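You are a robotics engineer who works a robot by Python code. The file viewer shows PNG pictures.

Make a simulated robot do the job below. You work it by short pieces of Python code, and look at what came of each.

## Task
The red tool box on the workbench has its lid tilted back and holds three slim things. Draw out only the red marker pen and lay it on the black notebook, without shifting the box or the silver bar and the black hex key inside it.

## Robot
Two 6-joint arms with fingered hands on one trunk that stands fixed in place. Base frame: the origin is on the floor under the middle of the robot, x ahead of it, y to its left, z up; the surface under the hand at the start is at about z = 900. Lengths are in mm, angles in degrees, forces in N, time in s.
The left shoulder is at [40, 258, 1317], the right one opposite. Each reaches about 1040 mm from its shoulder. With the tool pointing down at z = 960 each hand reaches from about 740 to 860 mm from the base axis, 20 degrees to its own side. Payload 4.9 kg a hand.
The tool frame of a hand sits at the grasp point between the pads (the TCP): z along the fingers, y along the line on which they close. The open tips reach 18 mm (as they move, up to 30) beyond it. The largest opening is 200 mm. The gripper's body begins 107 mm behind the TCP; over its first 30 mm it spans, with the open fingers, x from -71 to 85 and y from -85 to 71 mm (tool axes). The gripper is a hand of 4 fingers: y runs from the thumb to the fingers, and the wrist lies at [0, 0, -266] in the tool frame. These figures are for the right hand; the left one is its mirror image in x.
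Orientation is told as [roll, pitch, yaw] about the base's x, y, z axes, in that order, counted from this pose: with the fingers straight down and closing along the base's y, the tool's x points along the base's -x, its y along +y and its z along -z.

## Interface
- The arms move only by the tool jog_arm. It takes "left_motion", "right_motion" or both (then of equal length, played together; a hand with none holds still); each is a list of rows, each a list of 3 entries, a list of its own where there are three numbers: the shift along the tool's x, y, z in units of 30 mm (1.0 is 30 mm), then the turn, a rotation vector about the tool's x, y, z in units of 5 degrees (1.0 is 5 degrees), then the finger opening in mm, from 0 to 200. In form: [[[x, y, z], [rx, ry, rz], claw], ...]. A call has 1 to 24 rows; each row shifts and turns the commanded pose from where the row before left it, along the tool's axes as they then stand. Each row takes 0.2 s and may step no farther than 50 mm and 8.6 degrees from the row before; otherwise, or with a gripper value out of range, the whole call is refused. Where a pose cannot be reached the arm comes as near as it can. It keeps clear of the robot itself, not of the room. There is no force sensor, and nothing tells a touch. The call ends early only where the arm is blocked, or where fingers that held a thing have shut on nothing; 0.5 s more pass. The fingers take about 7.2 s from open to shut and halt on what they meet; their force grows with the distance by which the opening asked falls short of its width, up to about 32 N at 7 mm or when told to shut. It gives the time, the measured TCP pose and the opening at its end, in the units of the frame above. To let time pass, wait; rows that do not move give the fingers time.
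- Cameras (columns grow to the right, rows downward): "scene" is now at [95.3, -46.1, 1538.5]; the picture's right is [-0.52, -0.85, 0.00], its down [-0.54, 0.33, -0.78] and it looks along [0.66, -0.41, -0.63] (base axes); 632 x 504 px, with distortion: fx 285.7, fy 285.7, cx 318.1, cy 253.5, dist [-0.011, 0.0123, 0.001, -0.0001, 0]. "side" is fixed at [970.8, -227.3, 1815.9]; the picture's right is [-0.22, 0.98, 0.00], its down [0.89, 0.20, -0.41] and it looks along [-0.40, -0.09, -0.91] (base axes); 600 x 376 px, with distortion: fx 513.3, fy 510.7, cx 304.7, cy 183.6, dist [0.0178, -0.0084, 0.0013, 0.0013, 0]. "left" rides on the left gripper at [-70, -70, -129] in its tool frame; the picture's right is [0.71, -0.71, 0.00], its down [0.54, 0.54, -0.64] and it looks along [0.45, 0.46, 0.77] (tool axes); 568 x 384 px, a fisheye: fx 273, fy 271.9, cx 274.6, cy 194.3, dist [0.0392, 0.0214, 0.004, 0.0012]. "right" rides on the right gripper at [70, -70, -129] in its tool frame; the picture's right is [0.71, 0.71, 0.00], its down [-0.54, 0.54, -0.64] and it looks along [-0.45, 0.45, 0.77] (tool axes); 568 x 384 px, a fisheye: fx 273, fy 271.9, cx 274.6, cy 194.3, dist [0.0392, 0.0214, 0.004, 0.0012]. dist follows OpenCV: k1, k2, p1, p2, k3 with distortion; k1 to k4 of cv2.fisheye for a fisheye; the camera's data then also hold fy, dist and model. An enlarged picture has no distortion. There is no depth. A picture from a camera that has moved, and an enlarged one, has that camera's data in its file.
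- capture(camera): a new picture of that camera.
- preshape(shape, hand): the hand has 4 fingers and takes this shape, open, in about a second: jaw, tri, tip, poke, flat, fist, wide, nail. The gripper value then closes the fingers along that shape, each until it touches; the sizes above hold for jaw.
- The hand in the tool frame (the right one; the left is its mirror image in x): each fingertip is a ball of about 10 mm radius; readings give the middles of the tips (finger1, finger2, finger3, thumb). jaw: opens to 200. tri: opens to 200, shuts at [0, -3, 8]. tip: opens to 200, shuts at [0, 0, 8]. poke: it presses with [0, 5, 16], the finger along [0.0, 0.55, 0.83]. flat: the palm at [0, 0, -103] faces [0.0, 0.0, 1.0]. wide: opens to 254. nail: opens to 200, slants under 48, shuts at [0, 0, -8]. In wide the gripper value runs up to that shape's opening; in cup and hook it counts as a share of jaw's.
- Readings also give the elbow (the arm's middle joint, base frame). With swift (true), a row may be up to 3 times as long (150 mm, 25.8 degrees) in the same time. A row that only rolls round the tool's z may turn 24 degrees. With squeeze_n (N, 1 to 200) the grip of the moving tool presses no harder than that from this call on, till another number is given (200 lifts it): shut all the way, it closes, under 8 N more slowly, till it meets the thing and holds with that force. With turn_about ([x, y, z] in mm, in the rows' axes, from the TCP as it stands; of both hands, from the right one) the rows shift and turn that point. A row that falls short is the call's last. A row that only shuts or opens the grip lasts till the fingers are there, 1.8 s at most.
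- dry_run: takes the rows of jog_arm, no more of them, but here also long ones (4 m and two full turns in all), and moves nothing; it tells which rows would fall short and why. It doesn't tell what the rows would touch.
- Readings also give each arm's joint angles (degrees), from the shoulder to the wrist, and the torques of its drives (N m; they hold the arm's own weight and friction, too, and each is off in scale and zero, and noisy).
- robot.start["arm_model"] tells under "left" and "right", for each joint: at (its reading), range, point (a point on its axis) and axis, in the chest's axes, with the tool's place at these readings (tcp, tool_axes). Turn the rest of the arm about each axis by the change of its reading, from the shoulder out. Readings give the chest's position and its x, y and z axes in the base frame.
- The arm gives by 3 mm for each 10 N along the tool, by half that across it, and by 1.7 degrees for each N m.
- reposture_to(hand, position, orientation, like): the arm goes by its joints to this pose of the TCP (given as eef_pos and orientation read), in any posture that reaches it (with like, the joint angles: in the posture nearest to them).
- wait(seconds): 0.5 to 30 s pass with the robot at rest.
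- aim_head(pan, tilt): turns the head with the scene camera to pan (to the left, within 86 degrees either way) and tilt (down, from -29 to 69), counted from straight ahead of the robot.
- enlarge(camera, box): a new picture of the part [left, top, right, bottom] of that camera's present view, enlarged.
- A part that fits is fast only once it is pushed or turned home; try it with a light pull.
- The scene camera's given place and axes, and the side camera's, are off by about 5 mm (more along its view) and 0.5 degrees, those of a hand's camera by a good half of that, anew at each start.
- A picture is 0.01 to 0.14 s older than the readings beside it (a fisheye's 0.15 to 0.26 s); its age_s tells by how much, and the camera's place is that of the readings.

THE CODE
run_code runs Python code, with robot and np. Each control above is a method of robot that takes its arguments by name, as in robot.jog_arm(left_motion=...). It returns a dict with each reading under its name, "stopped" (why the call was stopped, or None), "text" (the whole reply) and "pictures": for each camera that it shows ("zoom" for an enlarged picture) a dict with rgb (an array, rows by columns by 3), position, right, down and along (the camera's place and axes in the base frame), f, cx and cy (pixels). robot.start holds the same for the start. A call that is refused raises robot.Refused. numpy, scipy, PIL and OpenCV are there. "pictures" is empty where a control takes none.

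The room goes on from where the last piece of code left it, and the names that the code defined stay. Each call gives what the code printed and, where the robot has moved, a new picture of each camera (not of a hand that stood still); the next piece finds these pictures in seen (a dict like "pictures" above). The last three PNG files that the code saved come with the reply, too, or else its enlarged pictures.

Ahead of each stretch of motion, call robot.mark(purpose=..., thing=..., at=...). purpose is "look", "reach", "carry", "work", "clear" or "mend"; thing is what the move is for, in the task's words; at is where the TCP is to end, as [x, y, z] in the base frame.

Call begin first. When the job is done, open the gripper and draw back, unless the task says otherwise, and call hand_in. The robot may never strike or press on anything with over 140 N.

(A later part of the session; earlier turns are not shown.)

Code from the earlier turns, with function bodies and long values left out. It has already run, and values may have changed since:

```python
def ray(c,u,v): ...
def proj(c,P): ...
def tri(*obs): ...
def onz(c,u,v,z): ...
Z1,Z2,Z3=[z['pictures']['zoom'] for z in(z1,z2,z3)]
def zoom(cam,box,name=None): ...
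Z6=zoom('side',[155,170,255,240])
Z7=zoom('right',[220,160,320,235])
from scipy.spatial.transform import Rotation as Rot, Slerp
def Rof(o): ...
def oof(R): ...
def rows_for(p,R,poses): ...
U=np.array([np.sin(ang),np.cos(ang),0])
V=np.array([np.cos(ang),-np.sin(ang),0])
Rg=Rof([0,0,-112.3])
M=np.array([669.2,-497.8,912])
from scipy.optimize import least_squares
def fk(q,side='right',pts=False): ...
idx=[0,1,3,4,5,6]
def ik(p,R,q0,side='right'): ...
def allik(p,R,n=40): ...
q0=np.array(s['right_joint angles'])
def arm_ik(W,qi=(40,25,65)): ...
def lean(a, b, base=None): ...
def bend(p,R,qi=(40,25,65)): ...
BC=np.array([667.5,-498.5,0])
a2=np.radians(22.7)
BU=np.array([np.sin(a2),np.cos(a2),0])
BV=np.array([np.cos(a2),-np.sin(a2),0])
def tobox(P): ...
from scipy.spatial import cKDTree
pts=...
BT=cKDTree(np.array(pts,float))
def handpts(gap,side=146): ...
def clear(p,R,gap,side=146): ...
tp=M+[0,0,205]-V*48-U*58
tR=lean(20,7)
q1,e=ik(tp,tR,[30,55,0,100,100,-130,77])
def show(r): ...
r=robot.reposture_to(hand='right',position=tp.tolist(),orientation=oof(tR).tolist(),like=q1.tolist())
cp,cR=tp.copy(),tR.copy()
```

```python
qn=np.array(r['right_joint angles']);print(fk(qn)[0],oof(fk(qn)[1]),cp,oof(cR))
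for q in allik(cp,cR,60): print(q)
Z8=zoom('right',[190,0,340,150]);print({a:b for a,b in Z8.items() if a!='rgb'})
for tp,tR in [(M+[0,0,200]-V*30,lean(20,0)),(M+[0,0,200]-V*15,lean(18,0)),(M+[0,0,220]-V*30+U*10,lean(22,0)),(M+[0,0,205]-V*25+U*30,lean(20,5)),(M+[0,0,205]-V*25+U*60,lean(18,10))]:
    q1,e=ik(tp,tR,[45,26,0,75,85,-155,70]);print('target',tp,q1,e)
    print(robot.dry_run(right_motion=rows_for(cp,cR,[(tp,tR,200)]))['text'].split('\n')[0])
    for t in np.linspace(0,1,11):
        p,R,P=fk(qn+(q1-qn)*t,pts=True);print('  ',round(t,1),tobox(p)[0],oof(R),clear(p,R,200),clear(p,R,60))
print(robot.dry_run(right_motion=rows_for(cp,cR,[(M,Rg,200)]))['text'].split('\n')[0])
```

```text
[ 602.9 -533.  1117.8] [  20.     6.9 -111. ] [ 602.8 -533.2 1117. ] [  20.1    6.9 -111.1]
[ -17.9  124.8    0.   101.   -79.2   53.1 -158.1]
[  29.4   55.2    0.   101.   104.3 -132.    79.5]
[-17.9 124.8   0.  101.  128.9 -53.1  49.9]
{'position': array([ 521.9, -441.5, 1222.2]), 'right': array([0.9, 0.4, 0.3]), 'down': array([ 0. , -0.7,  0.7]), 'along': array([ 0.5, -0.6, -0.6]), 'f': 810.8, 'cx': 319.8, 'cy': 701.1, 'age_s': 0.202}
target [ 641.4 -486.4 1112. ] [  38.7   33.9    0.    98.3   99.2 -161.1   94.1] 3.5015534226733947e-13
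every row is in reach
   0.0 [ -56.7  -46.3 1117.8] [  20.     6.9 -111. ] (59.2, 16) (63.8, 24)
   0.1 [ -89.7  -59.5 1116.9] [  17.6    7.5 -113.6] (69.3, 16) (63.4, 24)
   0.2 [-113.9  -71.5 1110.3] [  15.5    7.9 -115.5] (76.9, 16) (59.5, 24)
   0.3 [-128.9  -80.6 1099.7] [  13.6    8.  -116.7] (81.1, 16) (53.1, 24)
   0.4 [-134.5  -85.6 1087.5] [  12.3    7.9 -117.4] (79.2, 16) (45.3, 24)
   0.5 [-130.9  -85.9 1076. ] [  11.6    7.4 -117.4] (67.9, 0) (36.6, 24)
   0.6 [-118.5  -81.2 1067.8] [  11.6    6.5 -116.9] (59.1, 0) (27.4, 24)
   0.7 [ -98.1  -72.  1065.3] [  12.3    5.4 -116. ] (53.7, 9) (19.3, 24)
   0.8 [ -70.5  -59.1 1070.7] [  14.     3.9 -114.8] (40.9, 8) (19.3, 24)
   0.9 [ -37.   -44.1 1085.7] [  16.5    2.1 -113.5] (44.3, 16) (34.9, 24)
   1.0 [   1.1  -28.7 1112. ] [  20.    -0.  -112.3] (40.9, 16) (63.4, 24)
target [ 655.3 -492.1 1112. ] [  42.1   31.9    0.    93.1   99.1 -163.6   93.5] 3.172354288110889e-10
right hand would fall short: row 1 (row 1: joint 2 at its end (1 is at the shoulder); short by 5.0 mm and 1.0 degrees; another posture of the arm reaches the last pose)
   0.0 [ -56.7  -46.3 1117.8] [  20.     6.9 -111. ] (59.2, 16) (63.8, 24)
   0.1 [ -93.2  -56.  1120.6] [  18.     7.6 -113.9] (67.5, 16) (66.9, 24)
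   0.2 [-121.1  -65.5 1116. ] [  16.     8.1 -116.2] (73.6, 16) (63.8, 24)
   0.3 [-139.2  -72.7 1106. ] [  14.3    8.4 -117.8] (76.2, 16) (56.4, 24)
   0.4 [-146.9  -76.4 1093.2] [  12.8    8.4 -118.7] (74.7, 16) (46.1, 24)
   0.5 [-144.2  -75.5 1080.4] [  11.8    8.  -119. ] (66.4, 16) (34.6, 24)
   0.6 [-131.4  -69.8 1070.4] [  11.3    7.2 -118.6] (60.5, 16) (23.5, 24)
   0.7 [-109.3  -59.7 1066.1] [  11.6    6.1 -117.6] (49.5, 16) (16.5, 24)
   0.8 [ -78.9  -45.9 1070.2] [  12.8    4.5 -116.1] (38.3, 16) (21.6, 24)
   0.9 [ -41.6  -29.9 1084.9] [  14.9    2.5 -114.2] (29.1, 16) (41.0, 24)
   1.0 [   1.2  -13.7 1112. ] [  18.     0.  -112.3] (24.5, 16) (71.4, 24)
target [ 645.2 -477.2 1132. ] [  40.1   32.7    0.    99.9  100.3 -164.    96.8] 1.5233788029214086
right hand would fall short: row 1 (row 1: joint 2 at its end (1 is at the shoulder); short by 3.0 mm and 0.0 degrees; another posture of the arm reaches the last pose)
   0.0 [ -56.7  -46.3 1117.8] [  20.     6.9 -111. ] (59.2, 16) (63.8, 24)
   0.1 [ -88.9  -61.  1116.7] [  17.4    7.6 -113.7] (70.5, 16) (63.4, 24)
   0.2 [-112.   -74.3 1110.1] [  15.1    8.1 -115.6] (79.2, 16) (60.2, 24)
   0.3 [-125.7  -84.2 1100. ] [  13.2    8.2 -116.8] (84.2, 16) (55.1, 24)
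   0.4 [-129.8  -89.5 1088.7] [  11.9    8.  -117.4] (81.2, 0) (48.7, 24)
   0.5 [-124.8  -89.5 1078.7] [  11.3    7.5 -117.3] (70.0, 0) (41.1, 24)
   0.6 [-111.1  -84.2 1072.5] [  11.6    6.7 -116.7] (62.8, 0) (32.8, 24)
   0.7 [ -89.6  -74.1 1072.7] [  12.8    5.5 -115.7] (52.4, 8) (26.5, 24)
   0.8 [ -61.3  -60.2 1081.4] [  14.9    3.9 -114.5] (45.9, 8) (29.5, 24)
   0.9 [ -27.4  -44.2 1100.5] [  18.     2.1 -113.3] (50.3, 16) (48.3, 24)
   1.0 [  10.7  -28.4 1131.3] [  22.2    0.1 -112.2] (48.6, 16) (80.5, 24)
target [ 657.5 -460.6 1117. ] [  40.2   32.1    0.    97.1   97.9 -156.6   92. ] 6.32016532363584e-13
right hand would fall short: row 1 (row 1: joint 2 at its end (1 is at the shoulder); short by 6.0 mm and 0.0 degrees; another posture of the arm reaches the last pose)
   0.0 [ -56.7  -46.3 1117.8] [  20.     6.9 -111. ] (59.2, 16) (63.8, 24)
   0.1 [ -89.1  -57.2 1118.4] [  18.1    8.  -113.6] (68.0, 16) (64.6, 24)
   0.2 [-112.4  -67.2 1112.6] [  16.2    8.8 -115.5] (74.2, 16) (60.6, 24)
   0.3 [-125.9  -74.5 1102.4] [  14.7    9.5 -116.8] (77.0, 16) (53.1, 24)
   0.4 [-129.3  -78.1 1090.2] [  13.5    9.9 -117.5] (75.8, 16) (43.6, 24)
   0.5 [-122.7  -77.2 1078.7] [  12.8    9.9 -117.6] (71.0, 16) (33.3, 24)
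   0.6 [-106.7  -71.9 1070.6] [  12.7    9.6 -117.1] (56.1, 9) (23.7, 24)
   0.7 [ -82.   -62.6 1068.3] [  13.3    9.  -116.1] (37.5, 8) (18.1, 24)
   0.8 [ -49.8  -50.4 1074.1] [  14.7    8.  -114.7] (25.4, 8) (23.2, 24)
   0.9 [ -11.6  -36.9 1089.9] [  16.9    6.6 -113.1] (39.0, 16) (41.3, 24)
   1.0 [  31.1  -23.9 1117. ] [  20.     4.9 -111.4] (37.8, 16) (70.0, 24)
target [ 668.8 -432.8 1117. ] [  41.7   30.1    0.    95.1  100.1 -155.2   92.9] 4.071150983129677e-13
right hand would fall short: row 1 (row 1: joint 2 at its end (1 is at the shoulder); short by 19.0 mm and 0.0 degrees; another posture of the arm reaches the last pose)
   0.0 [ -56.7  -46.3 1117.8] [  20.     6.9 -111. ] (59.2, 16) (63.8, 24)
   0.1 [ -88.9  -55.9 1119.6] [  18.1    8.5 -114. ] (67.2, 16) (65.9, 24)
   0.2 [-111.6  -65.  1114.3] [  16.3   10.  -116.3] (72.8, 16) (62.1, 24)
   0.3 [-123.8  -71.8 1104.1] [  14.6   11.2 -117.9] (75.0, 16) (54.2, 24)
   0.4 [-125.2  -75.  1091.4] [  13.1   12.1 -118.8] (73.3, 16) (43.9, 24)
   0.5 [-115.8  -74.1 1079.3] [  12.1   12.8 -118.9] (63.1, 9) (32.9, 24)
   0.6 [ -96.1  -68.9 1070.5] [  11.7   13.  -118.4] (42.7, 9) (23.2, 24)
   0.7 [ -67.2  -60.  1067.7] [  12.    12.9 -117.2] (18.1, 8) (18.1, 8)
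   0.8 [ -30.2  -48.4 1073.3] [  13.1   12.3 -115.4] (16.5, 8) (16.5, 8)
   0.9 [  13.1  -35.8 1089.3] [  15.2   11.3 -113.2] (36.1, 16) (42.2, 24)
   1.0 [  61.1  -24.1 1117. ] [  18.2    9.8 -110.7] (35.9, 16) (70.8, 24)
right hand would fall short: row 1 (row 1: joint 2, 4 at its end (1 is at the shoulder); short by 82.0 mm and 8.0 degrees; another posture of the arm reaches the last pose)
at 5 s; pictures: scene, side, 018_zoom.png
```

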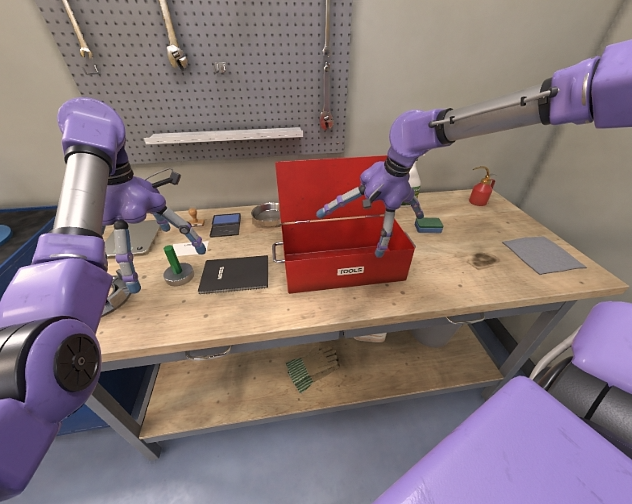

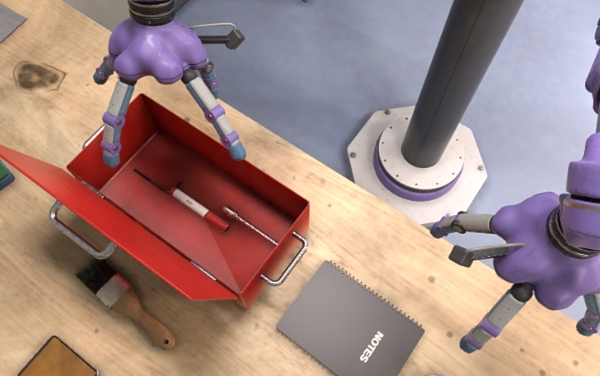

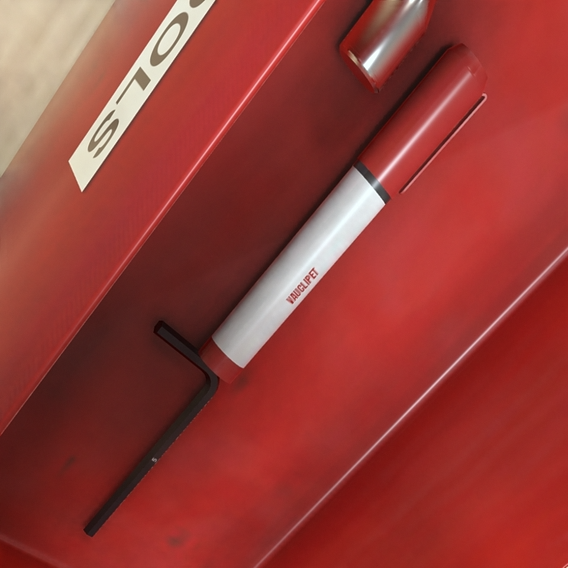

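```python
import itertools
res=[]
for dz,dv,du,a,b in itertools.product((200,230,260,290),(-40,-20,0,20),(0,30,60),(18,24,30),(0,6,12)):
    tp=M+[0,0,dz]+V*dv+U*du;tR=lean(a,b)
    q1,e=ik(tp,tR,[42,30,0,95,99,-155,92])
    if e>.1 or q1[1]>31.5 or abs(q1[5])>159: continue
    path=[fk(qn+(q1-qn)*t) for t in np.linspace(0,1,16)]
    c=min(clear(p,R,200) for p,R in path);sink=min(tp[2],1117.8)-min(p[2] for p,R in path)
    res.append((c,round(sink,1),(dz,dv,du,a,b),q1))
res.sort(key=lambda x:-x[0][0])
for x in res[:25]: print(x)
print('hex long end',tri((Z8,89,532),(Z2,84,157)))
print('hex glint',tri((Z8,154,461),(Z2,169,220)))
print('ring',tri((Z8,370,185),(Z2,383,356)))
print('text',tri((Z8,303,286),(Z7,229,292)),tri((Z8,303,286),(Z7,229,292),(Z6,216.5,173)))
```

```text
((46.2, 24), np.float64(34.1), (260, -20, 30, 30, 0), array([  42. ,   29.6,    0. ,  103.5,   88.8, -158.1,   90.4]))
((41.1, 8), np.float64(32.7), (260, -20, 60, 30, 6), array([  42. ,   28.9,    0. ,  103.5,   88.2, -151.6,   88.6]))
((39.2, 16), np.float64(16.1), (290, 0, 60, 30, 6), array([  48. ,   27.1,    0. ,   98.3,   88.7, -155.2,   88.6]))
((38.6, 16), np.float64(2.8), (290, 0, 60, 24, 12), array([  50.6,   30.1,    0. ,   92.9,  101.1, -157.4,   93.6]))
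((35.7, 8), np.float64(37.2), (260, -40, 60, 30, 6), array([  40.1,   30.2,    0. ,  107.4,   93.5, -155.6,   94.3]))
((32.1, 16), np.float64(17.2), (260, 0, 30, 24, 6), array([  46.9,   31.3,    0. ,   94.1,   96.2, -156.8,   90. ]))
((30.8, 16), np.float64(15.6), (260, 0, 60, 24, 12), array([  46.6,   30.8,    0. ,   94.1,   95.1, -149.4,   87.3]))
((28.0, 24), np.float64(29.3), (260, 0, 30, 30, 0), array([  44.1,   28.4,    0. ,   99.5,   82.4, -153. ,   83.8]))
((27.8, 24), np.float64(47.0), (230, -20, 30, 30, 0), array([  38.1,   30.2,    0. ,  104.3,   81.9, -149.4,   84.1]))
((26.9, 24), np.float64(46.3), (230, -20, 60, 30, 6), array([  38.1,   29.5,    0. ,  104.3,   82.5, -144.1,   83.2]))
((26.9, 24), np.float64(28.4), (260, 0, 60, 30, 6), array([  44.1,   27.8,    0. ,   99.4,   83.2, -147.7,   83.2]))
((25.0, 24), np.float64(55.6), (200, -20, 30, 24, 0), array([  38.7,   28.8,    0. ,   99.6,   86.1, -154.1,   86.8]))
((25.0, 8), np.float64(45.1), (230, -20, 60, 24, 6), array([  42.4,   27.9,    0. ,   98.9,   93.1, -156.4,   91.8]))
((24.4, 8), np.float64(58.9), (200, -40, 30, 24, 0), array([  36.4,   30.1,    0. ,  103.7,   92. , -158.5,   92.9]))
((24.4, 16), np.float64(0.0), (290, 20, 30, 30, 6), array([  48.7,   31.2,    0. ,   94.5,   85.9, -147.7,   80.9]))
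((23.2, 16), np.float64(0.0), (290, 20, 60, 30, 12), array([  48.4,   30.6,    0. ,   94.5,   86.5, -142.1,   80. ]))
((23.0, 8), np.float64(32.7), (230, -20, 60, 18, 12), array([  44.7,   30.9,    0. ,   93.5,  104.7, -157.5,   95.4]))
((22.9, 16), np.float64(30.2), (230, 0, 60, 24, 12), array([  42.8,   31.4,    0. ,   95. ,   90.3, -142.6,   82.2]))
((22.5, 8), np.float64(50.2), (230, -40, 60, 30, 6), array([  36. ,   30.8,    0. ,  108.2,   86.6, -147. ,   87.8]))
((22.4, 8), np.float64(63.6), (230, -40, 60, 30, 0), array([  37.8,   24.7,    0. ,  107.6,   84.1, -158.4,   91.4]))
((22.1, 16), np.float64(43.3), (230, 0, 30, 24, 0), array([  44.6,   27.3,    0. ,   94.7,   87.1, -158. ,   87.3]))
((22.0, 24), np.float64(58.4), (230, -20, 60, 30, 0), array([  39.8,   24. ,    0. ,  103.6,   78.2, -153. ,   85. ]))
((20.9, 16), np.float64(41.8), (230, 0, 60, 24, 6), array([  44.6,   26.8,    0. ,   94.7,   87.4, -152. ,   85.8]))
((20.5, 16), np.float64(11.8), (290, 20, 30, 30, 0), array([  50. ,   26.7,    0. ,   94.1,   81.6, -155.2,   82.6]))
((19.7, 16), np.float64(10.7), (290, 20, 60, 30, 6), array([  50. ,   26.1,    0. ,   94.1,   82.7, -150.2,   82.3]))
hex long end (array([ 612.3, -648.4,  910. ]), array([1.7, 1.7]))
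hex glint (array([ 629.5, -605.2,  914.4]), array([1.9, 1.9]))
ring (array([ 672.7, -480.1,  919.4]), array([2.8, 2.8]))
text (array([ 660. , -517.6,  925.2]), array([2.3, 2.3])) (array([ 662.1, -517.7,  922.2]), array([2.4, 2.5, 0.5]))
at 5 s; pictures: none, as the robot has not moved
```

```python
tp=M+[0,0,260]-V*20+U*30;tR=lean(30,0)
for q in allik(tp,tR,60):
    path=[fk(qn+(q-qn)*t) for t in np.linspace(0,1,21)]
    d=(tp-cp)/np.linalg.norm(tp-cp)
    print(q,min(clear(p,R,200) for p,R in path),max(np.linalg.norm(np.cross(p-cp,d)) for p,R in path))
q1,e=ik(tp,tR,[42,30,0,100,90,-155,92])
t=robot.dry_run(right_motion=rows_for(cp,cR,[(tp,tR,200)]))['text'].split('\n')[0];print(t)
if 'another posture' in t:
    try:
        r=robot.reposture_to(hand='right',position=tp.tolist(),orientation=oof(tR).tolist(),like=[round(float(x),1) for x in q1]);show(r)
        cp,cR=tp.copy(),tR.copy()
    except robot.Refused as ex: print('refused',ex)
```

```text
[  42.    29.6    0.   103.5   88.8 -158.1   90.4] (46.2, 24) 25.128904414144852
[ 42.   29.6   0.  103.5 131.2 158.1 132.8] (40.3, 16) 387.30559583312197
right hand would fall short: row 1 (row 1: joint 2 at its end (1 is at the shoulder); short by 16.0 mm and 2.0 degrees; another posture of the arm reaches the last pose)
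refused it found no way there; nothing moved
at 5 s; pictures: scene, side
```

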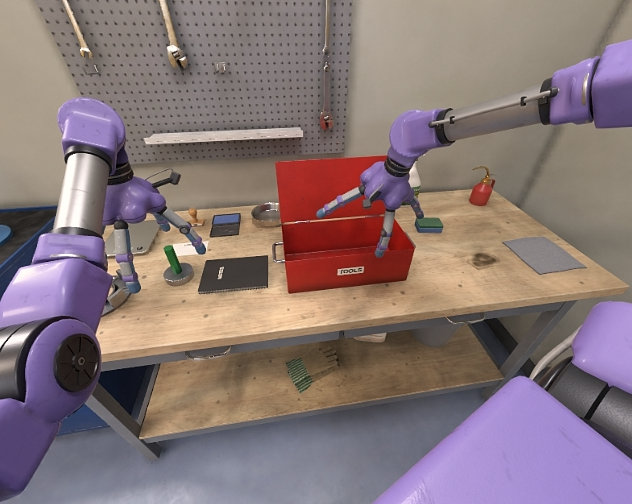

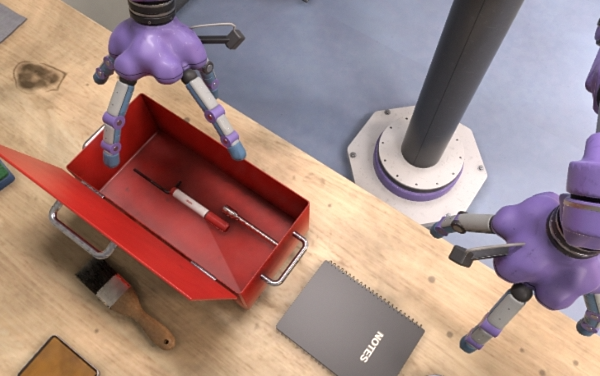

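```python
def dry(poses,p=None,R=None):
    return robot.dry_run(right_motion=rows_for(cp if p is None else p,cR if R is None else R,poses))['text'].split('\n')[0]
path=[(*fk(qn+(q1-qn)*t),200) for t in np.linspace(0,1,21)[1:]]
print(dry(path))
print(dry(path+[(M+[0,0,150],lean(15,0),200),(M,Rg,200)]))
for t in np.linspace(0,1,11):
    q=qn+(q1-qn)*t;p,R,P=fk(q,pts=True);print(q,tobox(p)[0],oof(R),'elbow',P[3])
Za=zoom('side',[80,0,280,170]);Zb=zoom('scene',[300,100,480,270])
```

```text
every row is in reach
every row is in reach
[-17.9 125.    0.  100.9 129.3 -53.2  49.6] [ -56.7  -46.3 1117.8] [  20.     6.9 -111. ] elbow [ 137.3 -563.7 1511.2]
[-11.9 115.5   0.  101.2 125.3 -63.7  53.7] [ -87.7  -59.4 1116.7] [  18.3    7.3 -112.6] elbow [ 105.5 -594.9 1467.8]
[ -5.9 105.9   0.  101.4 121.2 -74.2  57.8] [-109.   -70.  1110.4] [  16.9    7.6 -113.6] elbow [  83.5 -616.9 1416. ]
[  0.1  96.4   0.  101.7 117.2 -84.7  61.8] [-120.3  -76.5 1101.2] [  16.2    7.6 -114. ] elbow [  73.1 -628.9 1359.1]
[  6.1  86.8   0.  102.  113.1 -95.1  65.9] [-121.7  -78.  1091.8] [  16.     7.2 -114.1] elbow [  75.1 -630.6 1300.6]
[  12.1   77.3    0.   102.2  109.1 -105.6   70. ] [-113.5  -74.3 1085.1] [  16.5    6.6 -113.8] elbow [  89.5 -622.  1244.2]
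[  18.    67.8    0.   102.5  105.  -116.1   74.1] [ -96.6  -65.9 1083.7] [  17.8    5.7 -113.3] elbow [ 115.3 -603.4 1193.5]
[  24.    58.2    0.   102.8  101.  -126.6   78.2] [ -72.1  -54.2 1090.1] [  19.7    4.6 -112.8] elbow [ 150.3 -575.2 1151.5]
[  30.    48.7    0.   103.    96.9 -137.1   82.3] [ -41.4  -40.9 1106.1] [  22.4    3.2 -112.4] elbow [ 192.  -538.3 1120.7]
[  36.    39.2    0.   103.3   92.9 -147.6   86.3] [  -6.4  -28.3 1133.3] [  25.9    1.6 -112.2] elbow [ 237.1 -493.6 1102.8]
[  42.    29.6    0.   103.5   88.8 -158.1   90.4] [  31.2  -18.9 1172. ] [  30.    -0.  -112.3] elbow [ 281.9 -442.4 1098.5]
at 5 s; pictures: scene, side, 031_zoom.png, 032_zoom.png
```

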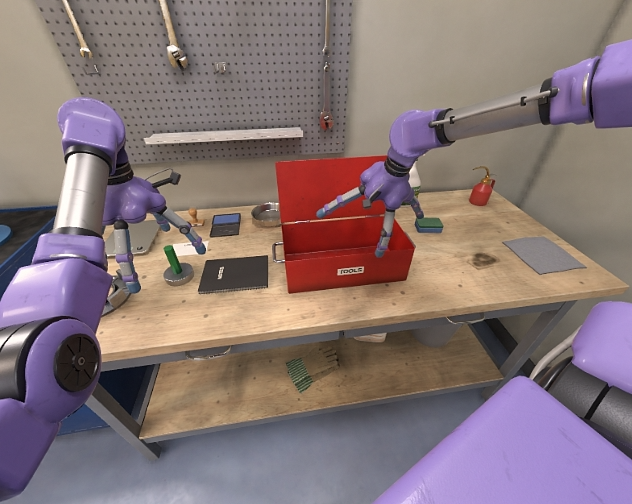

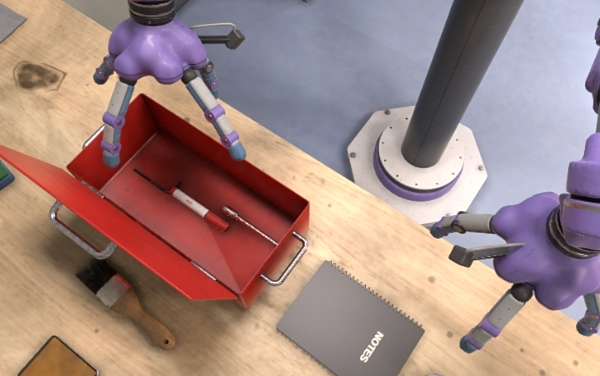

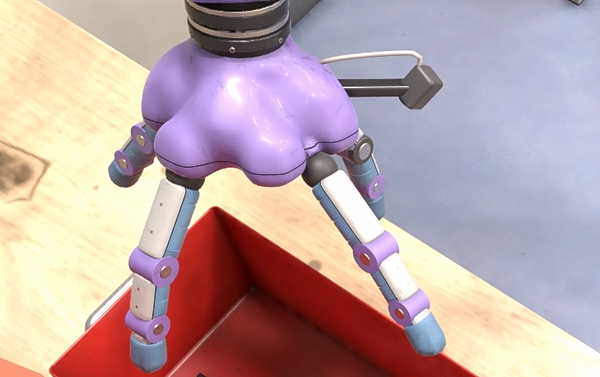

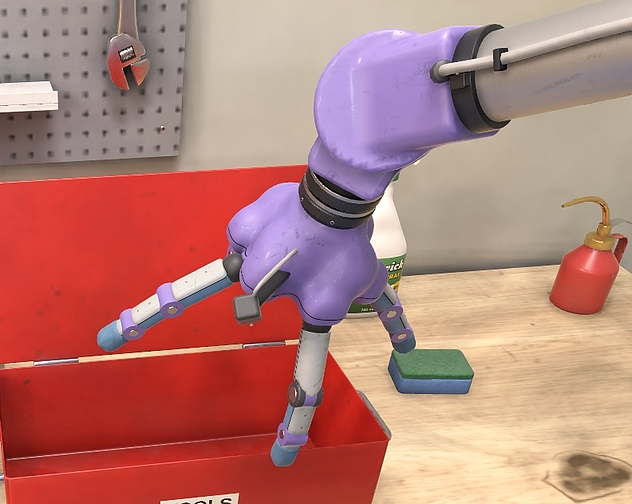

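```python
M=np.array([668.3,-497.6,913.])
tp=M+[0,0,160]-V*5;tR=lean(16,0)
q1,e=ik(tp,tR,[42,30,0,90,90,-155,92]);print(q1,e)
def jpath(b,ts):
    B=np.zeros(7);B[idx]=b
    return [qn+(q1-qn)*t+4*t*(1-t)*B for t in ts]
ts=np.linspace(0,1,13)
sl=Slerp([0,1],Rot.from_matrix([cR,tR]))
def f(b):
    o=[]
    for t,q in zip(ts,jpath(b,ts)):
        p,R=fk(q);ref=cp+(tp-cp)*t+np.array([0,0,22])*4*t*(1-t)
        o+=list((p-ref)*[.5,.5,1])+list(Rot.from_matrix(sl(t).as_matrix().T@R).as_rotvec()*170)
    return o
b=least_squares(f,np.zeros(6)).x;print(b)
def ease(n,k=0.6):
    x=np.arange(1,n+1)/n;return x-k*np.sin(2*np.pi*x)/(2*np.pi)
Q=jpath(b,ease(24))
for i,q in enumerate(Q):
    p,R=fk(q);g=200-5.5*(i+1);print(q,tobox(p)[0],oof(R),clear(p,R,g),clear(p,R,200))
for n,k in[(23,.6),(22,.6),(21,.6),(23,.3),(20,0),(16,.5)]:
    print(n,k,dry([(*fk(q),200) for q in jpath(b,ease(n,k))]+[(M,Rg,200)]))
print(dry([(*fk(q),60) for q in Q]))
```

```text
[  40.4   30.8    0.    89.5   88.9 -153.5   83.2] 1.8397330244142086e-13
[ 13.2 -17.2   7.2  -8.  -15.2   5.7]
[-16.  122.3   0.  101.2 128.1 -55.9  50.5] [ -64.4  -50.4 1119.1] [  19.7    7.2 -111.2] (65.4, 24) (63.2, 16)
[-14.  119.3   0.  101.5 126.8 -58.9  51.6] [ -71.8  -54.5 1119.9] [  19.4    7.6 -111.3] (68.2, 24) (67.1, 16)
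[-11.7 115.9   0.  101.8 125.2 -62.3  52.8] [ -79.3  -58.9 1120.4] [  19.1    7.9 -111.4] (70.9, 24) (71.1, 16)
[ -8.9 111.8   0.  102.1 123.4 -66.3  54.2] [ -86.6  -63.3 1120.1] [  18.9    8.3 -111.4] (73.1, 24) (75.1, 16)
[ -5.7 107.    0.  102.5 121.3 -71.1  55.8] [ -93.2  -67.5 1119.1] [  18.8    8.7 -111.3] (74.4, 24) (78.6, 16)
[ -2.  101.5   0.  102.9 118.9 -76.6  57.7] [ -98.1  -70.7 1117.2] [  18.8    9.1 -111.1] (74.1, 24) (81.1, 16)
[  2.2  95.3   0.  103.2 116.1 -82.9  59.9] [-100.4  -72.1 1114.7] [  19.1    9.4 -110.8] (71.7, 24) (81.9, 16)
[  6.6  88.5   0.  103.4 113.2 -89.8  62.3] [ -99.3  -70.9 1111.9] [  19.6    9.5 -110.4] (67.0, 24) (79.1, 8)
[ 11.3  81.4   0.  103.5 110.1 -97.   64.8] [ -94.3  -66.9 1109.7] [  20.4    9.5 -110. ] (60.2, 24) (73.9, 24)
[  15.9   74.3    0.   103.4  106.9 -104.4   67.3] [ -85.8  -60.2 1108.7] [  21.3    9.2 -109.7] (52.6, 24) (66.2, 24)
[  20.3   67.3    0.   103.   103.9 -111.6   69.7] [ -74.5  -51.8 1109. ] [  22.2    8.8 -109.5] (45.9, 24) (57.7, 24)
[  24.4   60.8    0.   102.4  101.1 -118.6   72.1] [ -61.7  -42.7 1110.4] [  22.9    8.2 -109.6] (42.1, 24) (49.7, 24)
[  28.1   54.8    0.   101.5   98.5 -125.    74.2] [ -48.6  -33.9 1112. ] [  23.4    7.5 -109.8] (41.7, 24) (43.2, 24)
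[  31.2   49.6    0.   100.4   96.3 -130.7   76.1] [ -36.3  -26.1 1113.1] [  23.5    6.7 -110.1] (43.7, 24) (38.5, 24)
[  33.7   45.2    0.    99.1   94.5 -135.6   77.7] [ -25.5  -19.6 1112.8] [  23.2    5.8 -110.5] (46.4, 24) (35.0, 24)
[  35.7   41.6    0.    97.7   93.  -139.8   79. ] [ -16.8  -14.5 1110.9] [  22.7    4.9 -110.8] (48.4, 24) (29.8, 16)
[  37.2   38.7    0.    96.3   91.8 -143.2   80.1] [ -10.1  -10.8 1107.5] [  21.9    4.  -111.1] (49.3, 24) (24.4, 16)
[  38.3   36.4    0.    95.    90.9 -145.9   81. ] [  -5.3   -8.2 1102.8] [  20.9    3.2 -111.4] (49.2, 24) (19.6, 16)
[  39.    34.7    0.    93.7   90.3 -148.1   81.6] [  -2.2   -6.5 1097.5] [  20.     2.4 -111.6] (48.6, 24) (15.4, 16)
[  39.5   33.5    0.    92.6   89.8 -149.8   82.1] [  -0.3   -5.5 1092. ] [  19.     1.8 -111.8] (47.8, 24) (11.8, 16)
[  39.9   32.5    0.    91.7   89.5 -151.    82.5] [   0.7   -4.9 1086.8] [  18.2    1.2 -112. ] (47.2, 24) (8.8, 16)
[  40.1   31.8    0.    90.9   89.2 -152.    82.8] [   1.2   -4.6 1081.9] [  17.4    0.8 -112.1] (47.0, 24) (6.5, 16)
[  40.3   31.3    0.    90.1   89.  -152.8   83. ] [   1.3   -4.6 1077.4] [  16.7    0.4 -112.2] (47.0, 24) (4.3, 16)
[  40.4   30.8    0.    89.5   88.9 -153.5   83.2] [   1.1   -4.6 1073. ] [  16.     0.  -112.3] (47.3, 24) (2.5, 16)
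23 0.6 every row is in reach
22 0.6 every row is in reach
21 0.6 every row is in reach
23 0.3 every row is in reach
20 0 every row is in reach
16 0.5 every row is in reach
right hand would fall short: row 21, 23 (row 21: joint 2 at its end (1 is at the shoulder); short by 3.0 mm and 1.0 degrees; another posture of the arm reaches the last pose)
at 5 s; pictures: scene, side
```

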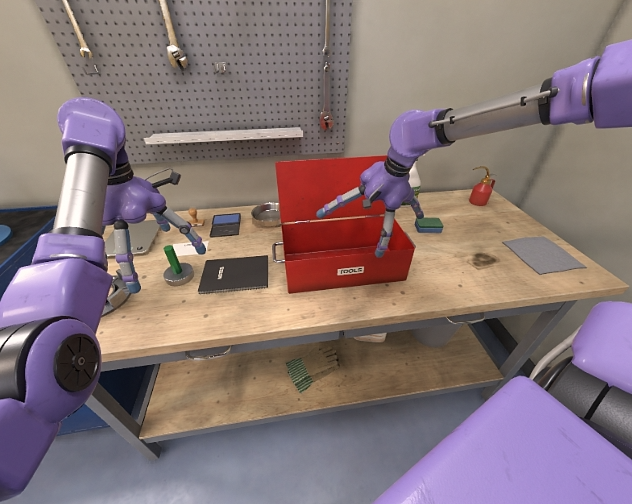

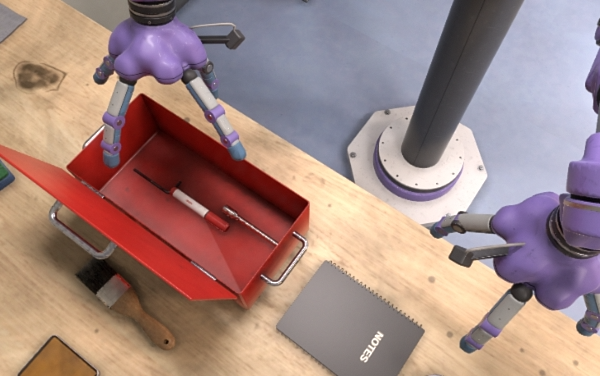

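```python
from scipy.optimize import brentq
tp=M+[0,0,170]-V*12;tR=lean(17,0)
q1,e=ik(tp,tR,[42,30,0,90,90,-155,92]);print(q1,e)
sl=Slerp([0,1],Rot.from_matrix([cR,tR]))
b=least_squares(f,np.zeros(6)).x
tsg=brentq(lambda t:jpath(b,[t])[0][1]-90,0,1);print(b,tsg)
from scipy.interpolate import PchipInterpolator
off0=cp-fk(qn)[0];print(off0)
def arc(A,over,n=24,ks=8):
    x=np.arange(0,n+1)/n;e_=np.r_[0,ease(n)]
    T=PchipInterpolator([0,e_[ks],1],[0,tsg,1])(e_[1:])
    out=[]
    for i,(t,q) in enumerate(zip(T,jpath(b,T))):
        w=np.exp(-((t-tsg)/.2)**2);q=q.copy();q[5]+=A*(t-tsg)*w*min(1,t/.15)
        p,R=fk(q);out.append((p+np.array([0,-over*w,0]),R,40))
    return out
for A in (0,40,70):
    print(A,[(o,'ok' if 'every' in dry(arc(A,o)[:-1]+[(M,Rg,40)]) else 'X') for o in (-2,-1,-.5,0,.5,1,1.5,2,3,4)])
```

```text
[  39.7   31.7    0.    92.    91.7 -155.6   86.2] 3.369183392640199e-13
[ 12.8 -16.    7.   -8.7 -13.    4.6] 0.24758100395652746
[-0.1 -0.3 -0.8]
0 [(-2, 'X'), (-1, 'X'), (-0.5, 'X'), (0, 'X'), (0.5, 'X'), (1, 'X'), (1.5, 'X'), (2, 'ok'), (3, 'ok'), (4, 'ok')]
40 [(-2, 'X'), (-1, 'X'), (-0.5, 'X'), (0, 'X'), (0.5, 'X'), (1, 'ok'), (1.5, 'X'), (2, 'ok'), (3, 'ok'), (4, 'ok')]
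70 [(-2, 'X'), (-1, 'X'), (-0.5, 'X'), (0, 'X'), (0.5, 'X'), (1, 'X'), (1.5, 'ok'), (2, 'ok'), (3, 'X'), (4, 'ok')]
at 5 s; pictures: scene, side
```

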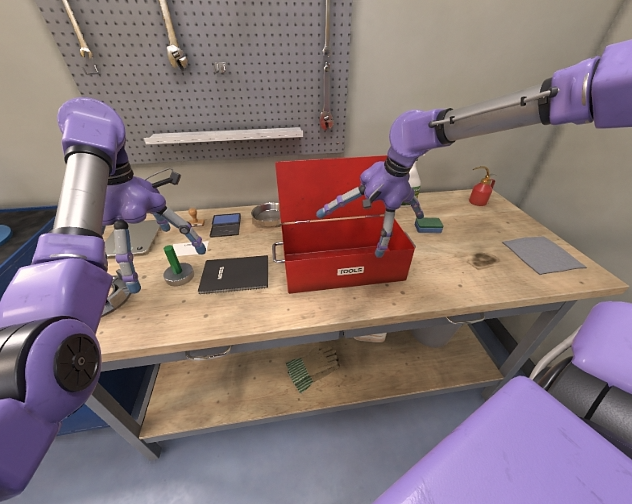

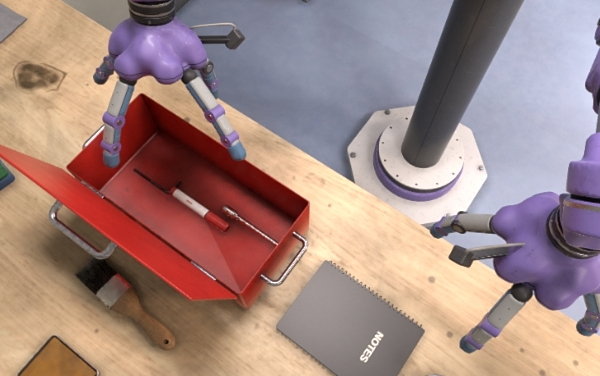

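```python
for A in (0,20,40):
    print(A,[(o,'ok' if 'every' in (t:=dry(arc(A,o)[:-1]+[(M,Rg,40)])) else t[28:90]) for o in (1.75,2.25,2.5,2.75,3,3.25,3.5,3.75,4.5,5,6)])
for i,(p,R,g) in enumerate(arc(20,3)): print(tobox(p)[0],oof(R),clear(p,R,200-5.5*(i+1)),clear(p,R,200),clear(p,R,40))
```

```text
0 [(1.75, ' row 23, 24 (row 23: joint 2 at its end (1 is at the shoulder)'), (2.25, 'ok'), (2.5, 'ok'), (2.75, 'ok'), (3, 'ok'), (3.25, 'ok'), (3.5, 'ok'), (3.75, 'ok'), (4.5, 'ok'), (5, 'ok'), (6, 'ok')]
20 [(1.75, 'ok'), (2.25, 'ok'), (2.5, 'ok'), (2.75, 'ok'), (3, 'ok'), (3.25, 'ok'), (3.5, 'ok'), (3.75, 'ok'), (4.5, 'ok'), (5, 'ok'), (6, 'ok')]
40 [(1.75, 'ok'), (2.25, 'ok'), (2.5, 'ok'), (2.75, 'ok'), (3, 'ok'), (3.25, 'ok'), (3.5, 'ok'), (3.75, 'ok'), (4.5, 'ok'), (5, 'ok'), (6, 'ok')]
[ -64.9  -50.2 1119. ] [  19.7    7.1 -111.1] (65.2, 16) (63.0, 16) (69.6, 24)
[ -72.5  -54.6 1119.8] [  19.3    7.3 -111.1] (68.3, 24) (67.1, 16) (69.7, 24)
[ -80.5  -59.3 1120.1] [  19.     7.4 -111.1] (71.3, 24) (71.3, 16) (69.5, 24)
[ -88.8  -64.3 1119.9] [  18.6    7.5 -111. ] (74.0, 24) (75.7, 16) (69.0, 24)
[ -96.6  -69.1 1118.9] [  18.4    7.5 -110.8] (75.9, 24) (79.7, 16) (68.0, 24)
[-102.6  -72.6 1117.4] [  18.4    7.7 -110.6] (76.1, 24) (82.6, 16) (66.6, 24)
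[-103.5  -72.9 1116.2] [  19.     8.4 -110.4] (73.5, 24) (83.1, 16) (65.2, 24)
[ -99.6  -70.7 1115.3] [  19.9    9.4 -110.2] (68.6, 24) (80.7, 24) (63.8, 24)
[ -91.2  -66.  1115. ] [  21.    10.3 -110. ] (62.6, 24) (74.7, 8) (63.1, 24)
[ -80.5  -60.1 1115.2] [  22.1   10.7 -109.8] (56.6, 24) (68.3, 8) (63.4, 24)
[ -69.5  -53.3 1115.8] [  23.    10.3 -109.7] (51.7, 24) (61.7, 24) (64.8, 24)
[ -58.8  -46.1 1116.7] [  23.5    9.2 -109.7] (48.6, 24) (55.4, 24) (65.6, 8)
[ -48.   -38.7 1118. ] [  23.9    8.1 -109.8] (47.8, 24) (50.1, 24) (68.4, 8)
[ -37.3  -31.9 1119.1] [  24.     7.  -110.1] (49.0, 24) (46.0, 24) (72.0, 8)
[ -27.4  -25.9 1119.1] [  23.8    6.  -110.5] (50.9, 24) (42.8, 24) (75.6, 8)
[ -19.   -21.3 1117.7] [  23.3    5.  -110.9] (52.3, 24) (38.9, 16) (78.3, 8)
[ -12.3  -17.7 1114.7] [  22.5    4.1 -111.2] (52.8, 24) (33.9, 16) (78.5, 24)
[  -7.3  -15.3 1110.6] [  21.7    3.3 -111.5] (52.3, 24) (29.4, 16) (76.8, 24)
[  -3.9  -13.6 1105.8] [  20.8    2.5 -111.8] (51.3, 24) (25.4, 16) (74.3, 24)
[  -1.7  -12.6 1100.8] [  19.9    1.9 -111.9] (50.1, 24) (22.1, 16) (71.3, 24)
[  -0.3  -12.  1095.9] [  19.1    1.3 -112.1] (49.0, 24) (19.2, 16) (68.4, 24)
[   0.5  -11.7 1091.4] [  18.3    0.8 -112.2] (48.2, 24) (16.8, 16) (65.6, 24)
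[   0.9  -11.6 1087.2] [  17.6    0.4 -112.2] (47.7, 24) (14.8, 16) (62.9, 24)
[   1.1  -11.6 1083. ] [  17.     0.  -112.3] (47.5, 24) (13.0, 16) (60.4, 24)
at 5 s; pictures: scene, side
```

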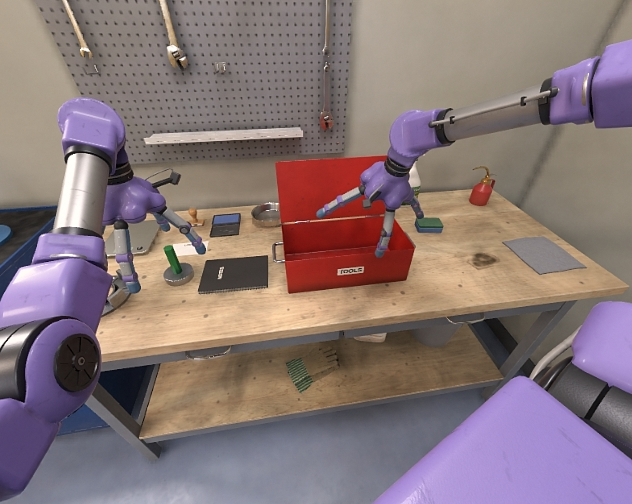

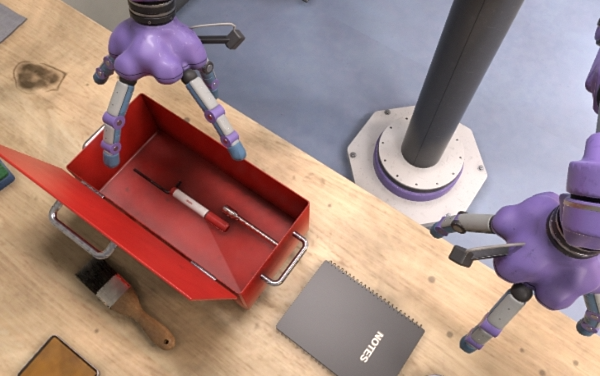

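```python
def go(poses,**kw):
    global cp,cR,r
    r=robot.jog_arm(right_motion=rows_for(cp,cR,poses),**kw);show(r)
    cp,cR=np.array(poses[-1][0],float),poses[-1][1]
    print('cmd',cp,oof(cR));print([l for l in r['text'].split('\n') if not l.startswith(('left_','right_','chest','head','time'))])
    return r
P=[(p,R,30) for p,R,g in arc(30,3.25)]
t=dry(P);print(t)
if 'every' in t: go(P)
```

```text
every row is in reach
stopped None
time_s 10.0
right_eef_pos [657.3, -493.1, 1082.9]
right_orientation [17.4, 0.4, -112.3]
right_finger_gap 29.8
right_shape nail
right_fingertips [[146.0, 0.5, -13.8], [-0.5, 24.8, -7.2], [-147.1, 0.2, -14.2], [-0.1, -24.6, -8.4]]
right_joint angles [-35.2, 147.8, 0.0, 92.4, 147.2, -43.2, 42.9]
right_joint torques [18.07, 4.43, 0.36, -8.56, -0.54, 0.27, 0.06]
cmd [ 657.2 -493.  1083. ] [  17.     0.  -112.3]
["right joints allow a turn about the tool's z of: [80.0, -260.0]"]
at 10 s; pictures: scene, right, side
```

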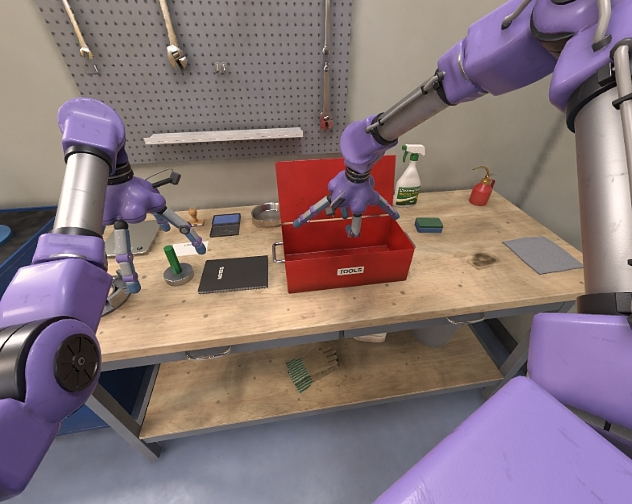

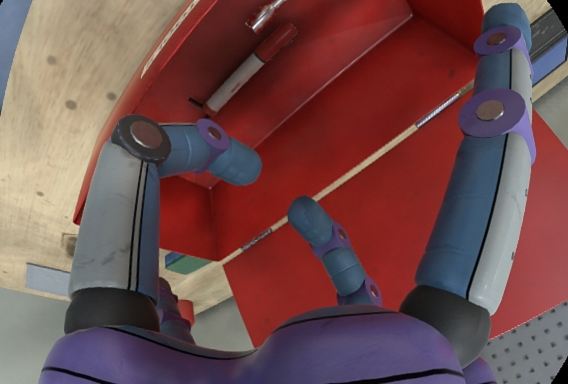

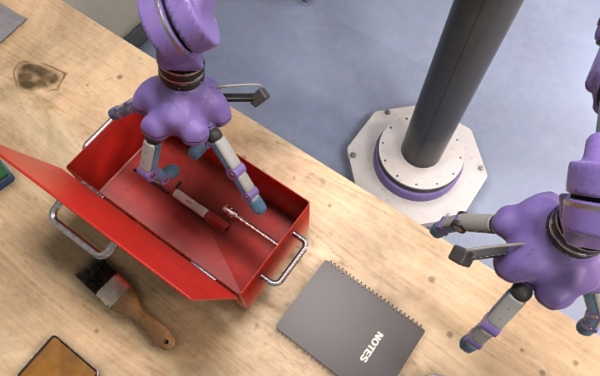

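```python
print(r['text'])
qn=np.array(r['right_joint angles']);print(fk(qn)[0],oof(fk(qn)[1]))
print('down',dry([(M,Rg,30)]))
for a in (70,90,120,135,-200,-225,-255):
    print(a,robot.dry_run(right_motion=[[[0,0,0],[0,0,a/10],30]]*2)['text'].split('\n')[0])
Z9=zoom('right',[180,0,320,130])
```

```text
time_s: 10.0
left_eef_pos: [741.9, 6.7, 1130.2]
left_orientation: [0.0, -0.1, -24.4]
left_finger_gap: 200.1
left_shape: jaw
left_fingertips: [[-110.0, -0.3, 8.5], [0.0, 110.7, 8.1], [110.1, -0.3, 8.2], [-0.4, -110.2, 7.7]]
left_joint angles: [75.1, -20.9, 0.0, 38.8, 58.4, -152.8, 147.6]
left_joint torques: [22.95, -4.66, 1.56, 12.05, -0.16, -0.08, -0.16]
left_elbow: [385.2, 125.6, 1256.8]
right_eef_pos: [657.3, -493.1, 1082.9]
right_orientation: [17.4, 0.4, -112.3]
right_finger_gap: 29.8
right_shape: nail
right_fingertips: [[146.0, 0.5, -13.8], [-0.5, 24.8, -7.2], [-147.1, 0.2, -14.2], [-0.1, -24.6, -8.4]]
right_joint angles: [-35.2, 147.8, 0.0, 92.4, 147.2, -43.2, 42.9]
right_joint torques: [18.07, 4.43, 0.36, -8.56, -0.54, 0.27, 0.06]
right_elbow: [249.8, -456.3, 1555.1]
right joints allow a turn about the tool's z of: [80.0, -260.0]
chest position: [0.4, 0.1, 1317.6]
chest axes: [[1.0, 0.0, 0.0], [0.0, 1.0, 0.0], [0.0, 0.0, 1.0]]
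head pan, tilt: [-31.5, 39.1]
[ 656.9 -493.5 1084.2] [  17.3    0.4 -112.3]
down every row is in reach
70 every row is in reach
90 right hand would fall short: row 2 (row 2: joint 6 at its end (1 is at the shoulder); short by 1.0 mm and 3.0 degrees; another posture of the arm reaches the last pose)
120 right hand would fall short: row 2 (row 2: joint 6 at its end (1 is at the shoulder); short by 1.0 mm and 33.0 degrees; another posture of the arm reaches the last pose)
135 right hand would fall short: row 2 (row 2: joint 6 at its end (1 is at the shoulder); short by 1.0 mm and 48.0 degrees; another posture of the arm reaches the last pose)
-200 every row is in reach
-225 every row is in reach
-255 every row is in reach
at 10 s; pictures: scene, side, 118_zoom.png
```

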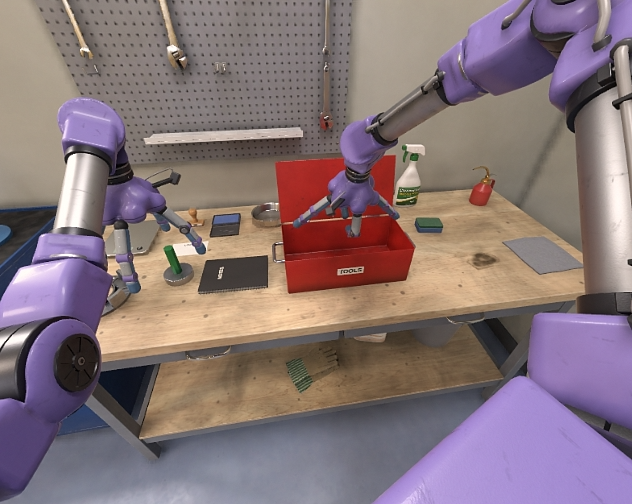

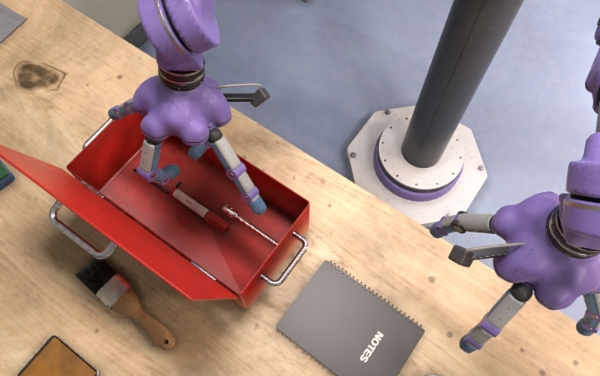

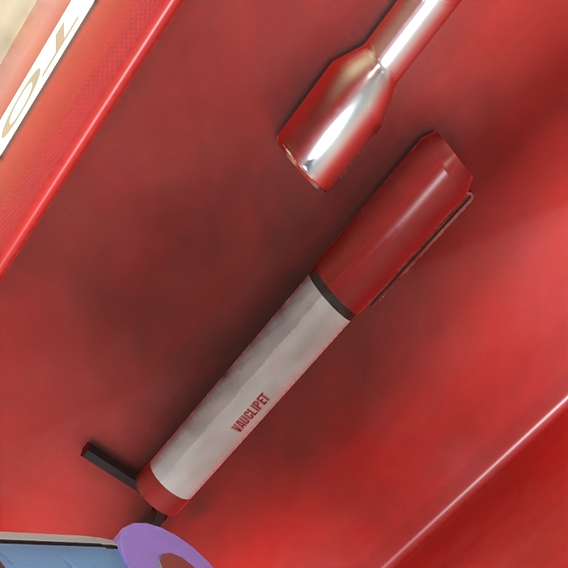

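```python
def roll(R,a): return R@Rot.from_rotvec([0,0,a],degrees=True).as_matrix()
for n,d,R in [('none',[0,0,0],cR),('right1',[0,-1,0],cR),('right5',[0,-5,0],cR),('right20',[0,-20,0],cR),('right45',[0,-45,0],cR),('up20',[0,0,20],cR),('left20',[0,20,0],cR),('leanb',[0,0,0],lean(17,5)),('upright',[0,-25,25],cR)]:
    p=cp+d
    print(n,'|',dry([(p,R,30),(p,roll(R,110),30)]))
```

```text
none | right hand would fall short: row 2 (row 2: joint 6 at its end (1 is at the shoulder); short by 2.0 mm and 23.0 degrees; another posture of the arm reaches the last pose)
right1 | right hand would fall short: row 2 (row 2: joint 6 at its end (1 is at the shoulder); short by 2.0 mm and 23.0 degrees; another posture of the arm reaches the last pose)
right5 | right hand would fall short: row 2 (row 2: joint 6 at its end (1 is at the shoulder); short by 1.0 mm and 22.0 degrees; another posture of the arm reaches the last pose)
right20 | right hand would fall short: row 2 (row 2: joint 6 at its end (1 is at the shoulder); short by 3.0 mm and 18.0 degrees; another posture of the arm reaches the last pose)
right45 | right hand would fall short: row 2 (row 2: joint 6 at its end (1 is at the shoulder); short by 1.0 mm and 14.0 degrees; another posture of the arm reaches the last pose)
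up20 | right hand would fall short: row 2 (row 2: joint 6 at its end (1 is at the shoulder); short by 1.0 mm and 28.0 degrees; another posture of the arm reaches the last pose)
left20 | right hand would fall short: row 2 (row 2: joint 6 at its end (1 is at the shoulder); short by 2.0 mm and 27.0 degrees; another posture of the arm reaches the last pose)
leanb | right hand would fall short: row 2 (row 2: joint 6 at its end (1 is at the shoulder); short by 3.0 mm and 18.0 degrees; another posture of the arm reaches the last pose)
upright | right hand would fall short: row 2 (row 2: joint 6 at its end (1 is at the shoulder); short by 2.0 mm and 23.0 degrees; another posture of the arm reaches the last pose)
at 10 s; pictures: scene, side
```

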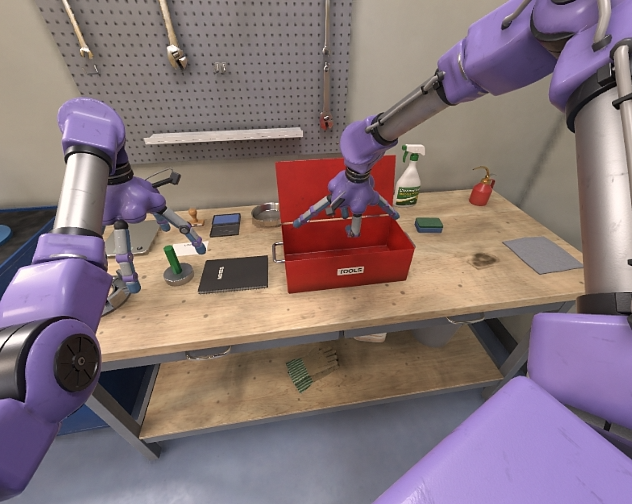

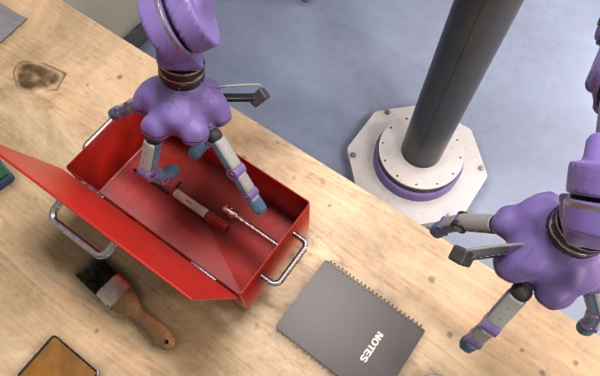

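```python
r=robot.wait(seconds=0.5);show(r);print([l for l in r['text'].split('\n') if 'allow' in l]);print(dry([(M,Rg,30)]))
W=fk(qn,pts=True)[2][5];print('wrist',W)
for j4 in (100,105,110,115,120):
    for j1 in (6,10):
        w=fk([j1,90,0,j4,0,0,0],pts=True)[2][5];print(j1,j4,w,tobox(w)[0],round(np.linalg.norm(w-W)))
print('ring',tri((Z9,332,297),(Z8,370,185),(Z2,383,356),(Z6,311,240)))
print('text',tri((Z9,251,412),(Z8,303,286),(Z7,229,292),(Z6,216.5,173)),tri((Z9,251,412),(Z6,216.5,173)))
```

```text
stopped None
time_s 10.5
right_eef_pos [657.3, -493.1, 1082.8]
right_orientation [17.4, 0.4, -112.4]
right_finger_gap 29.8
right_shape nail
right_fingertips [[146.0, 0.5, -13.8], [-0.5, 24.8, -7.2], [-147.1, 0.2, -14.2], [-0.1, -24.6, -8.4]]
right_joint angles [-35.2, 147.8, 0.0, 92.4, 147.1, -43.1, 42.9]
right_joint torques [18.63, 4.19, 0.46, -8.39, -0.49, 0.24, 0.0]
[]
every row is in reach
wrist [ 582.9 -465.4 1337.9]
6 100 [ 468.3 -594.4 1362.5] [-165.3 -146.8 1362.5] 174
10 100 [ 464.1 -594.4 1392.3] [-166.9 -150.6 1392.3] 184
6 105 [ 463.6 -559.9 1362. ] [-135.3 -164.4 1362. ] 154
10 105 [ 459.5 -559.9 1391.4] [-136.9 -168.2 1391.4] 164
6 110 [ 456.  -525.9 1361.2] [-106.9 -184.6 1361.2] 143
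10 110 [ 451.9 -525.9 1390.1] [-108.5 -188.3 1390.1] 153
6 115 [ 445.4 -492.7 1360.1] [ -80.4 -207.1 1360.1] 142
10 115 [ 441.4 -492.7 1388.3] [ -81.9 -210.8 1388.3] 153
6 120 [ 432.  -460.6 1358.7] [ -56.  -231.9 1358.7] 152
10 120 [ 428.1 -460.6 1385.9] [ -57.4 -235.4 1385.9] 162
ring (array([ 676.1, -480.4,  915.4]), array([2.1, 2.1, 4. , 1.3]))
text (array([ 662. , -518.1,  922.9]), array([1.5, 1.8, 3. , 1.1])) (array([ 662.6, -518.4,  923.2]), array([1.1, 1.1]))
at 10 s; pictures: scene, side
```

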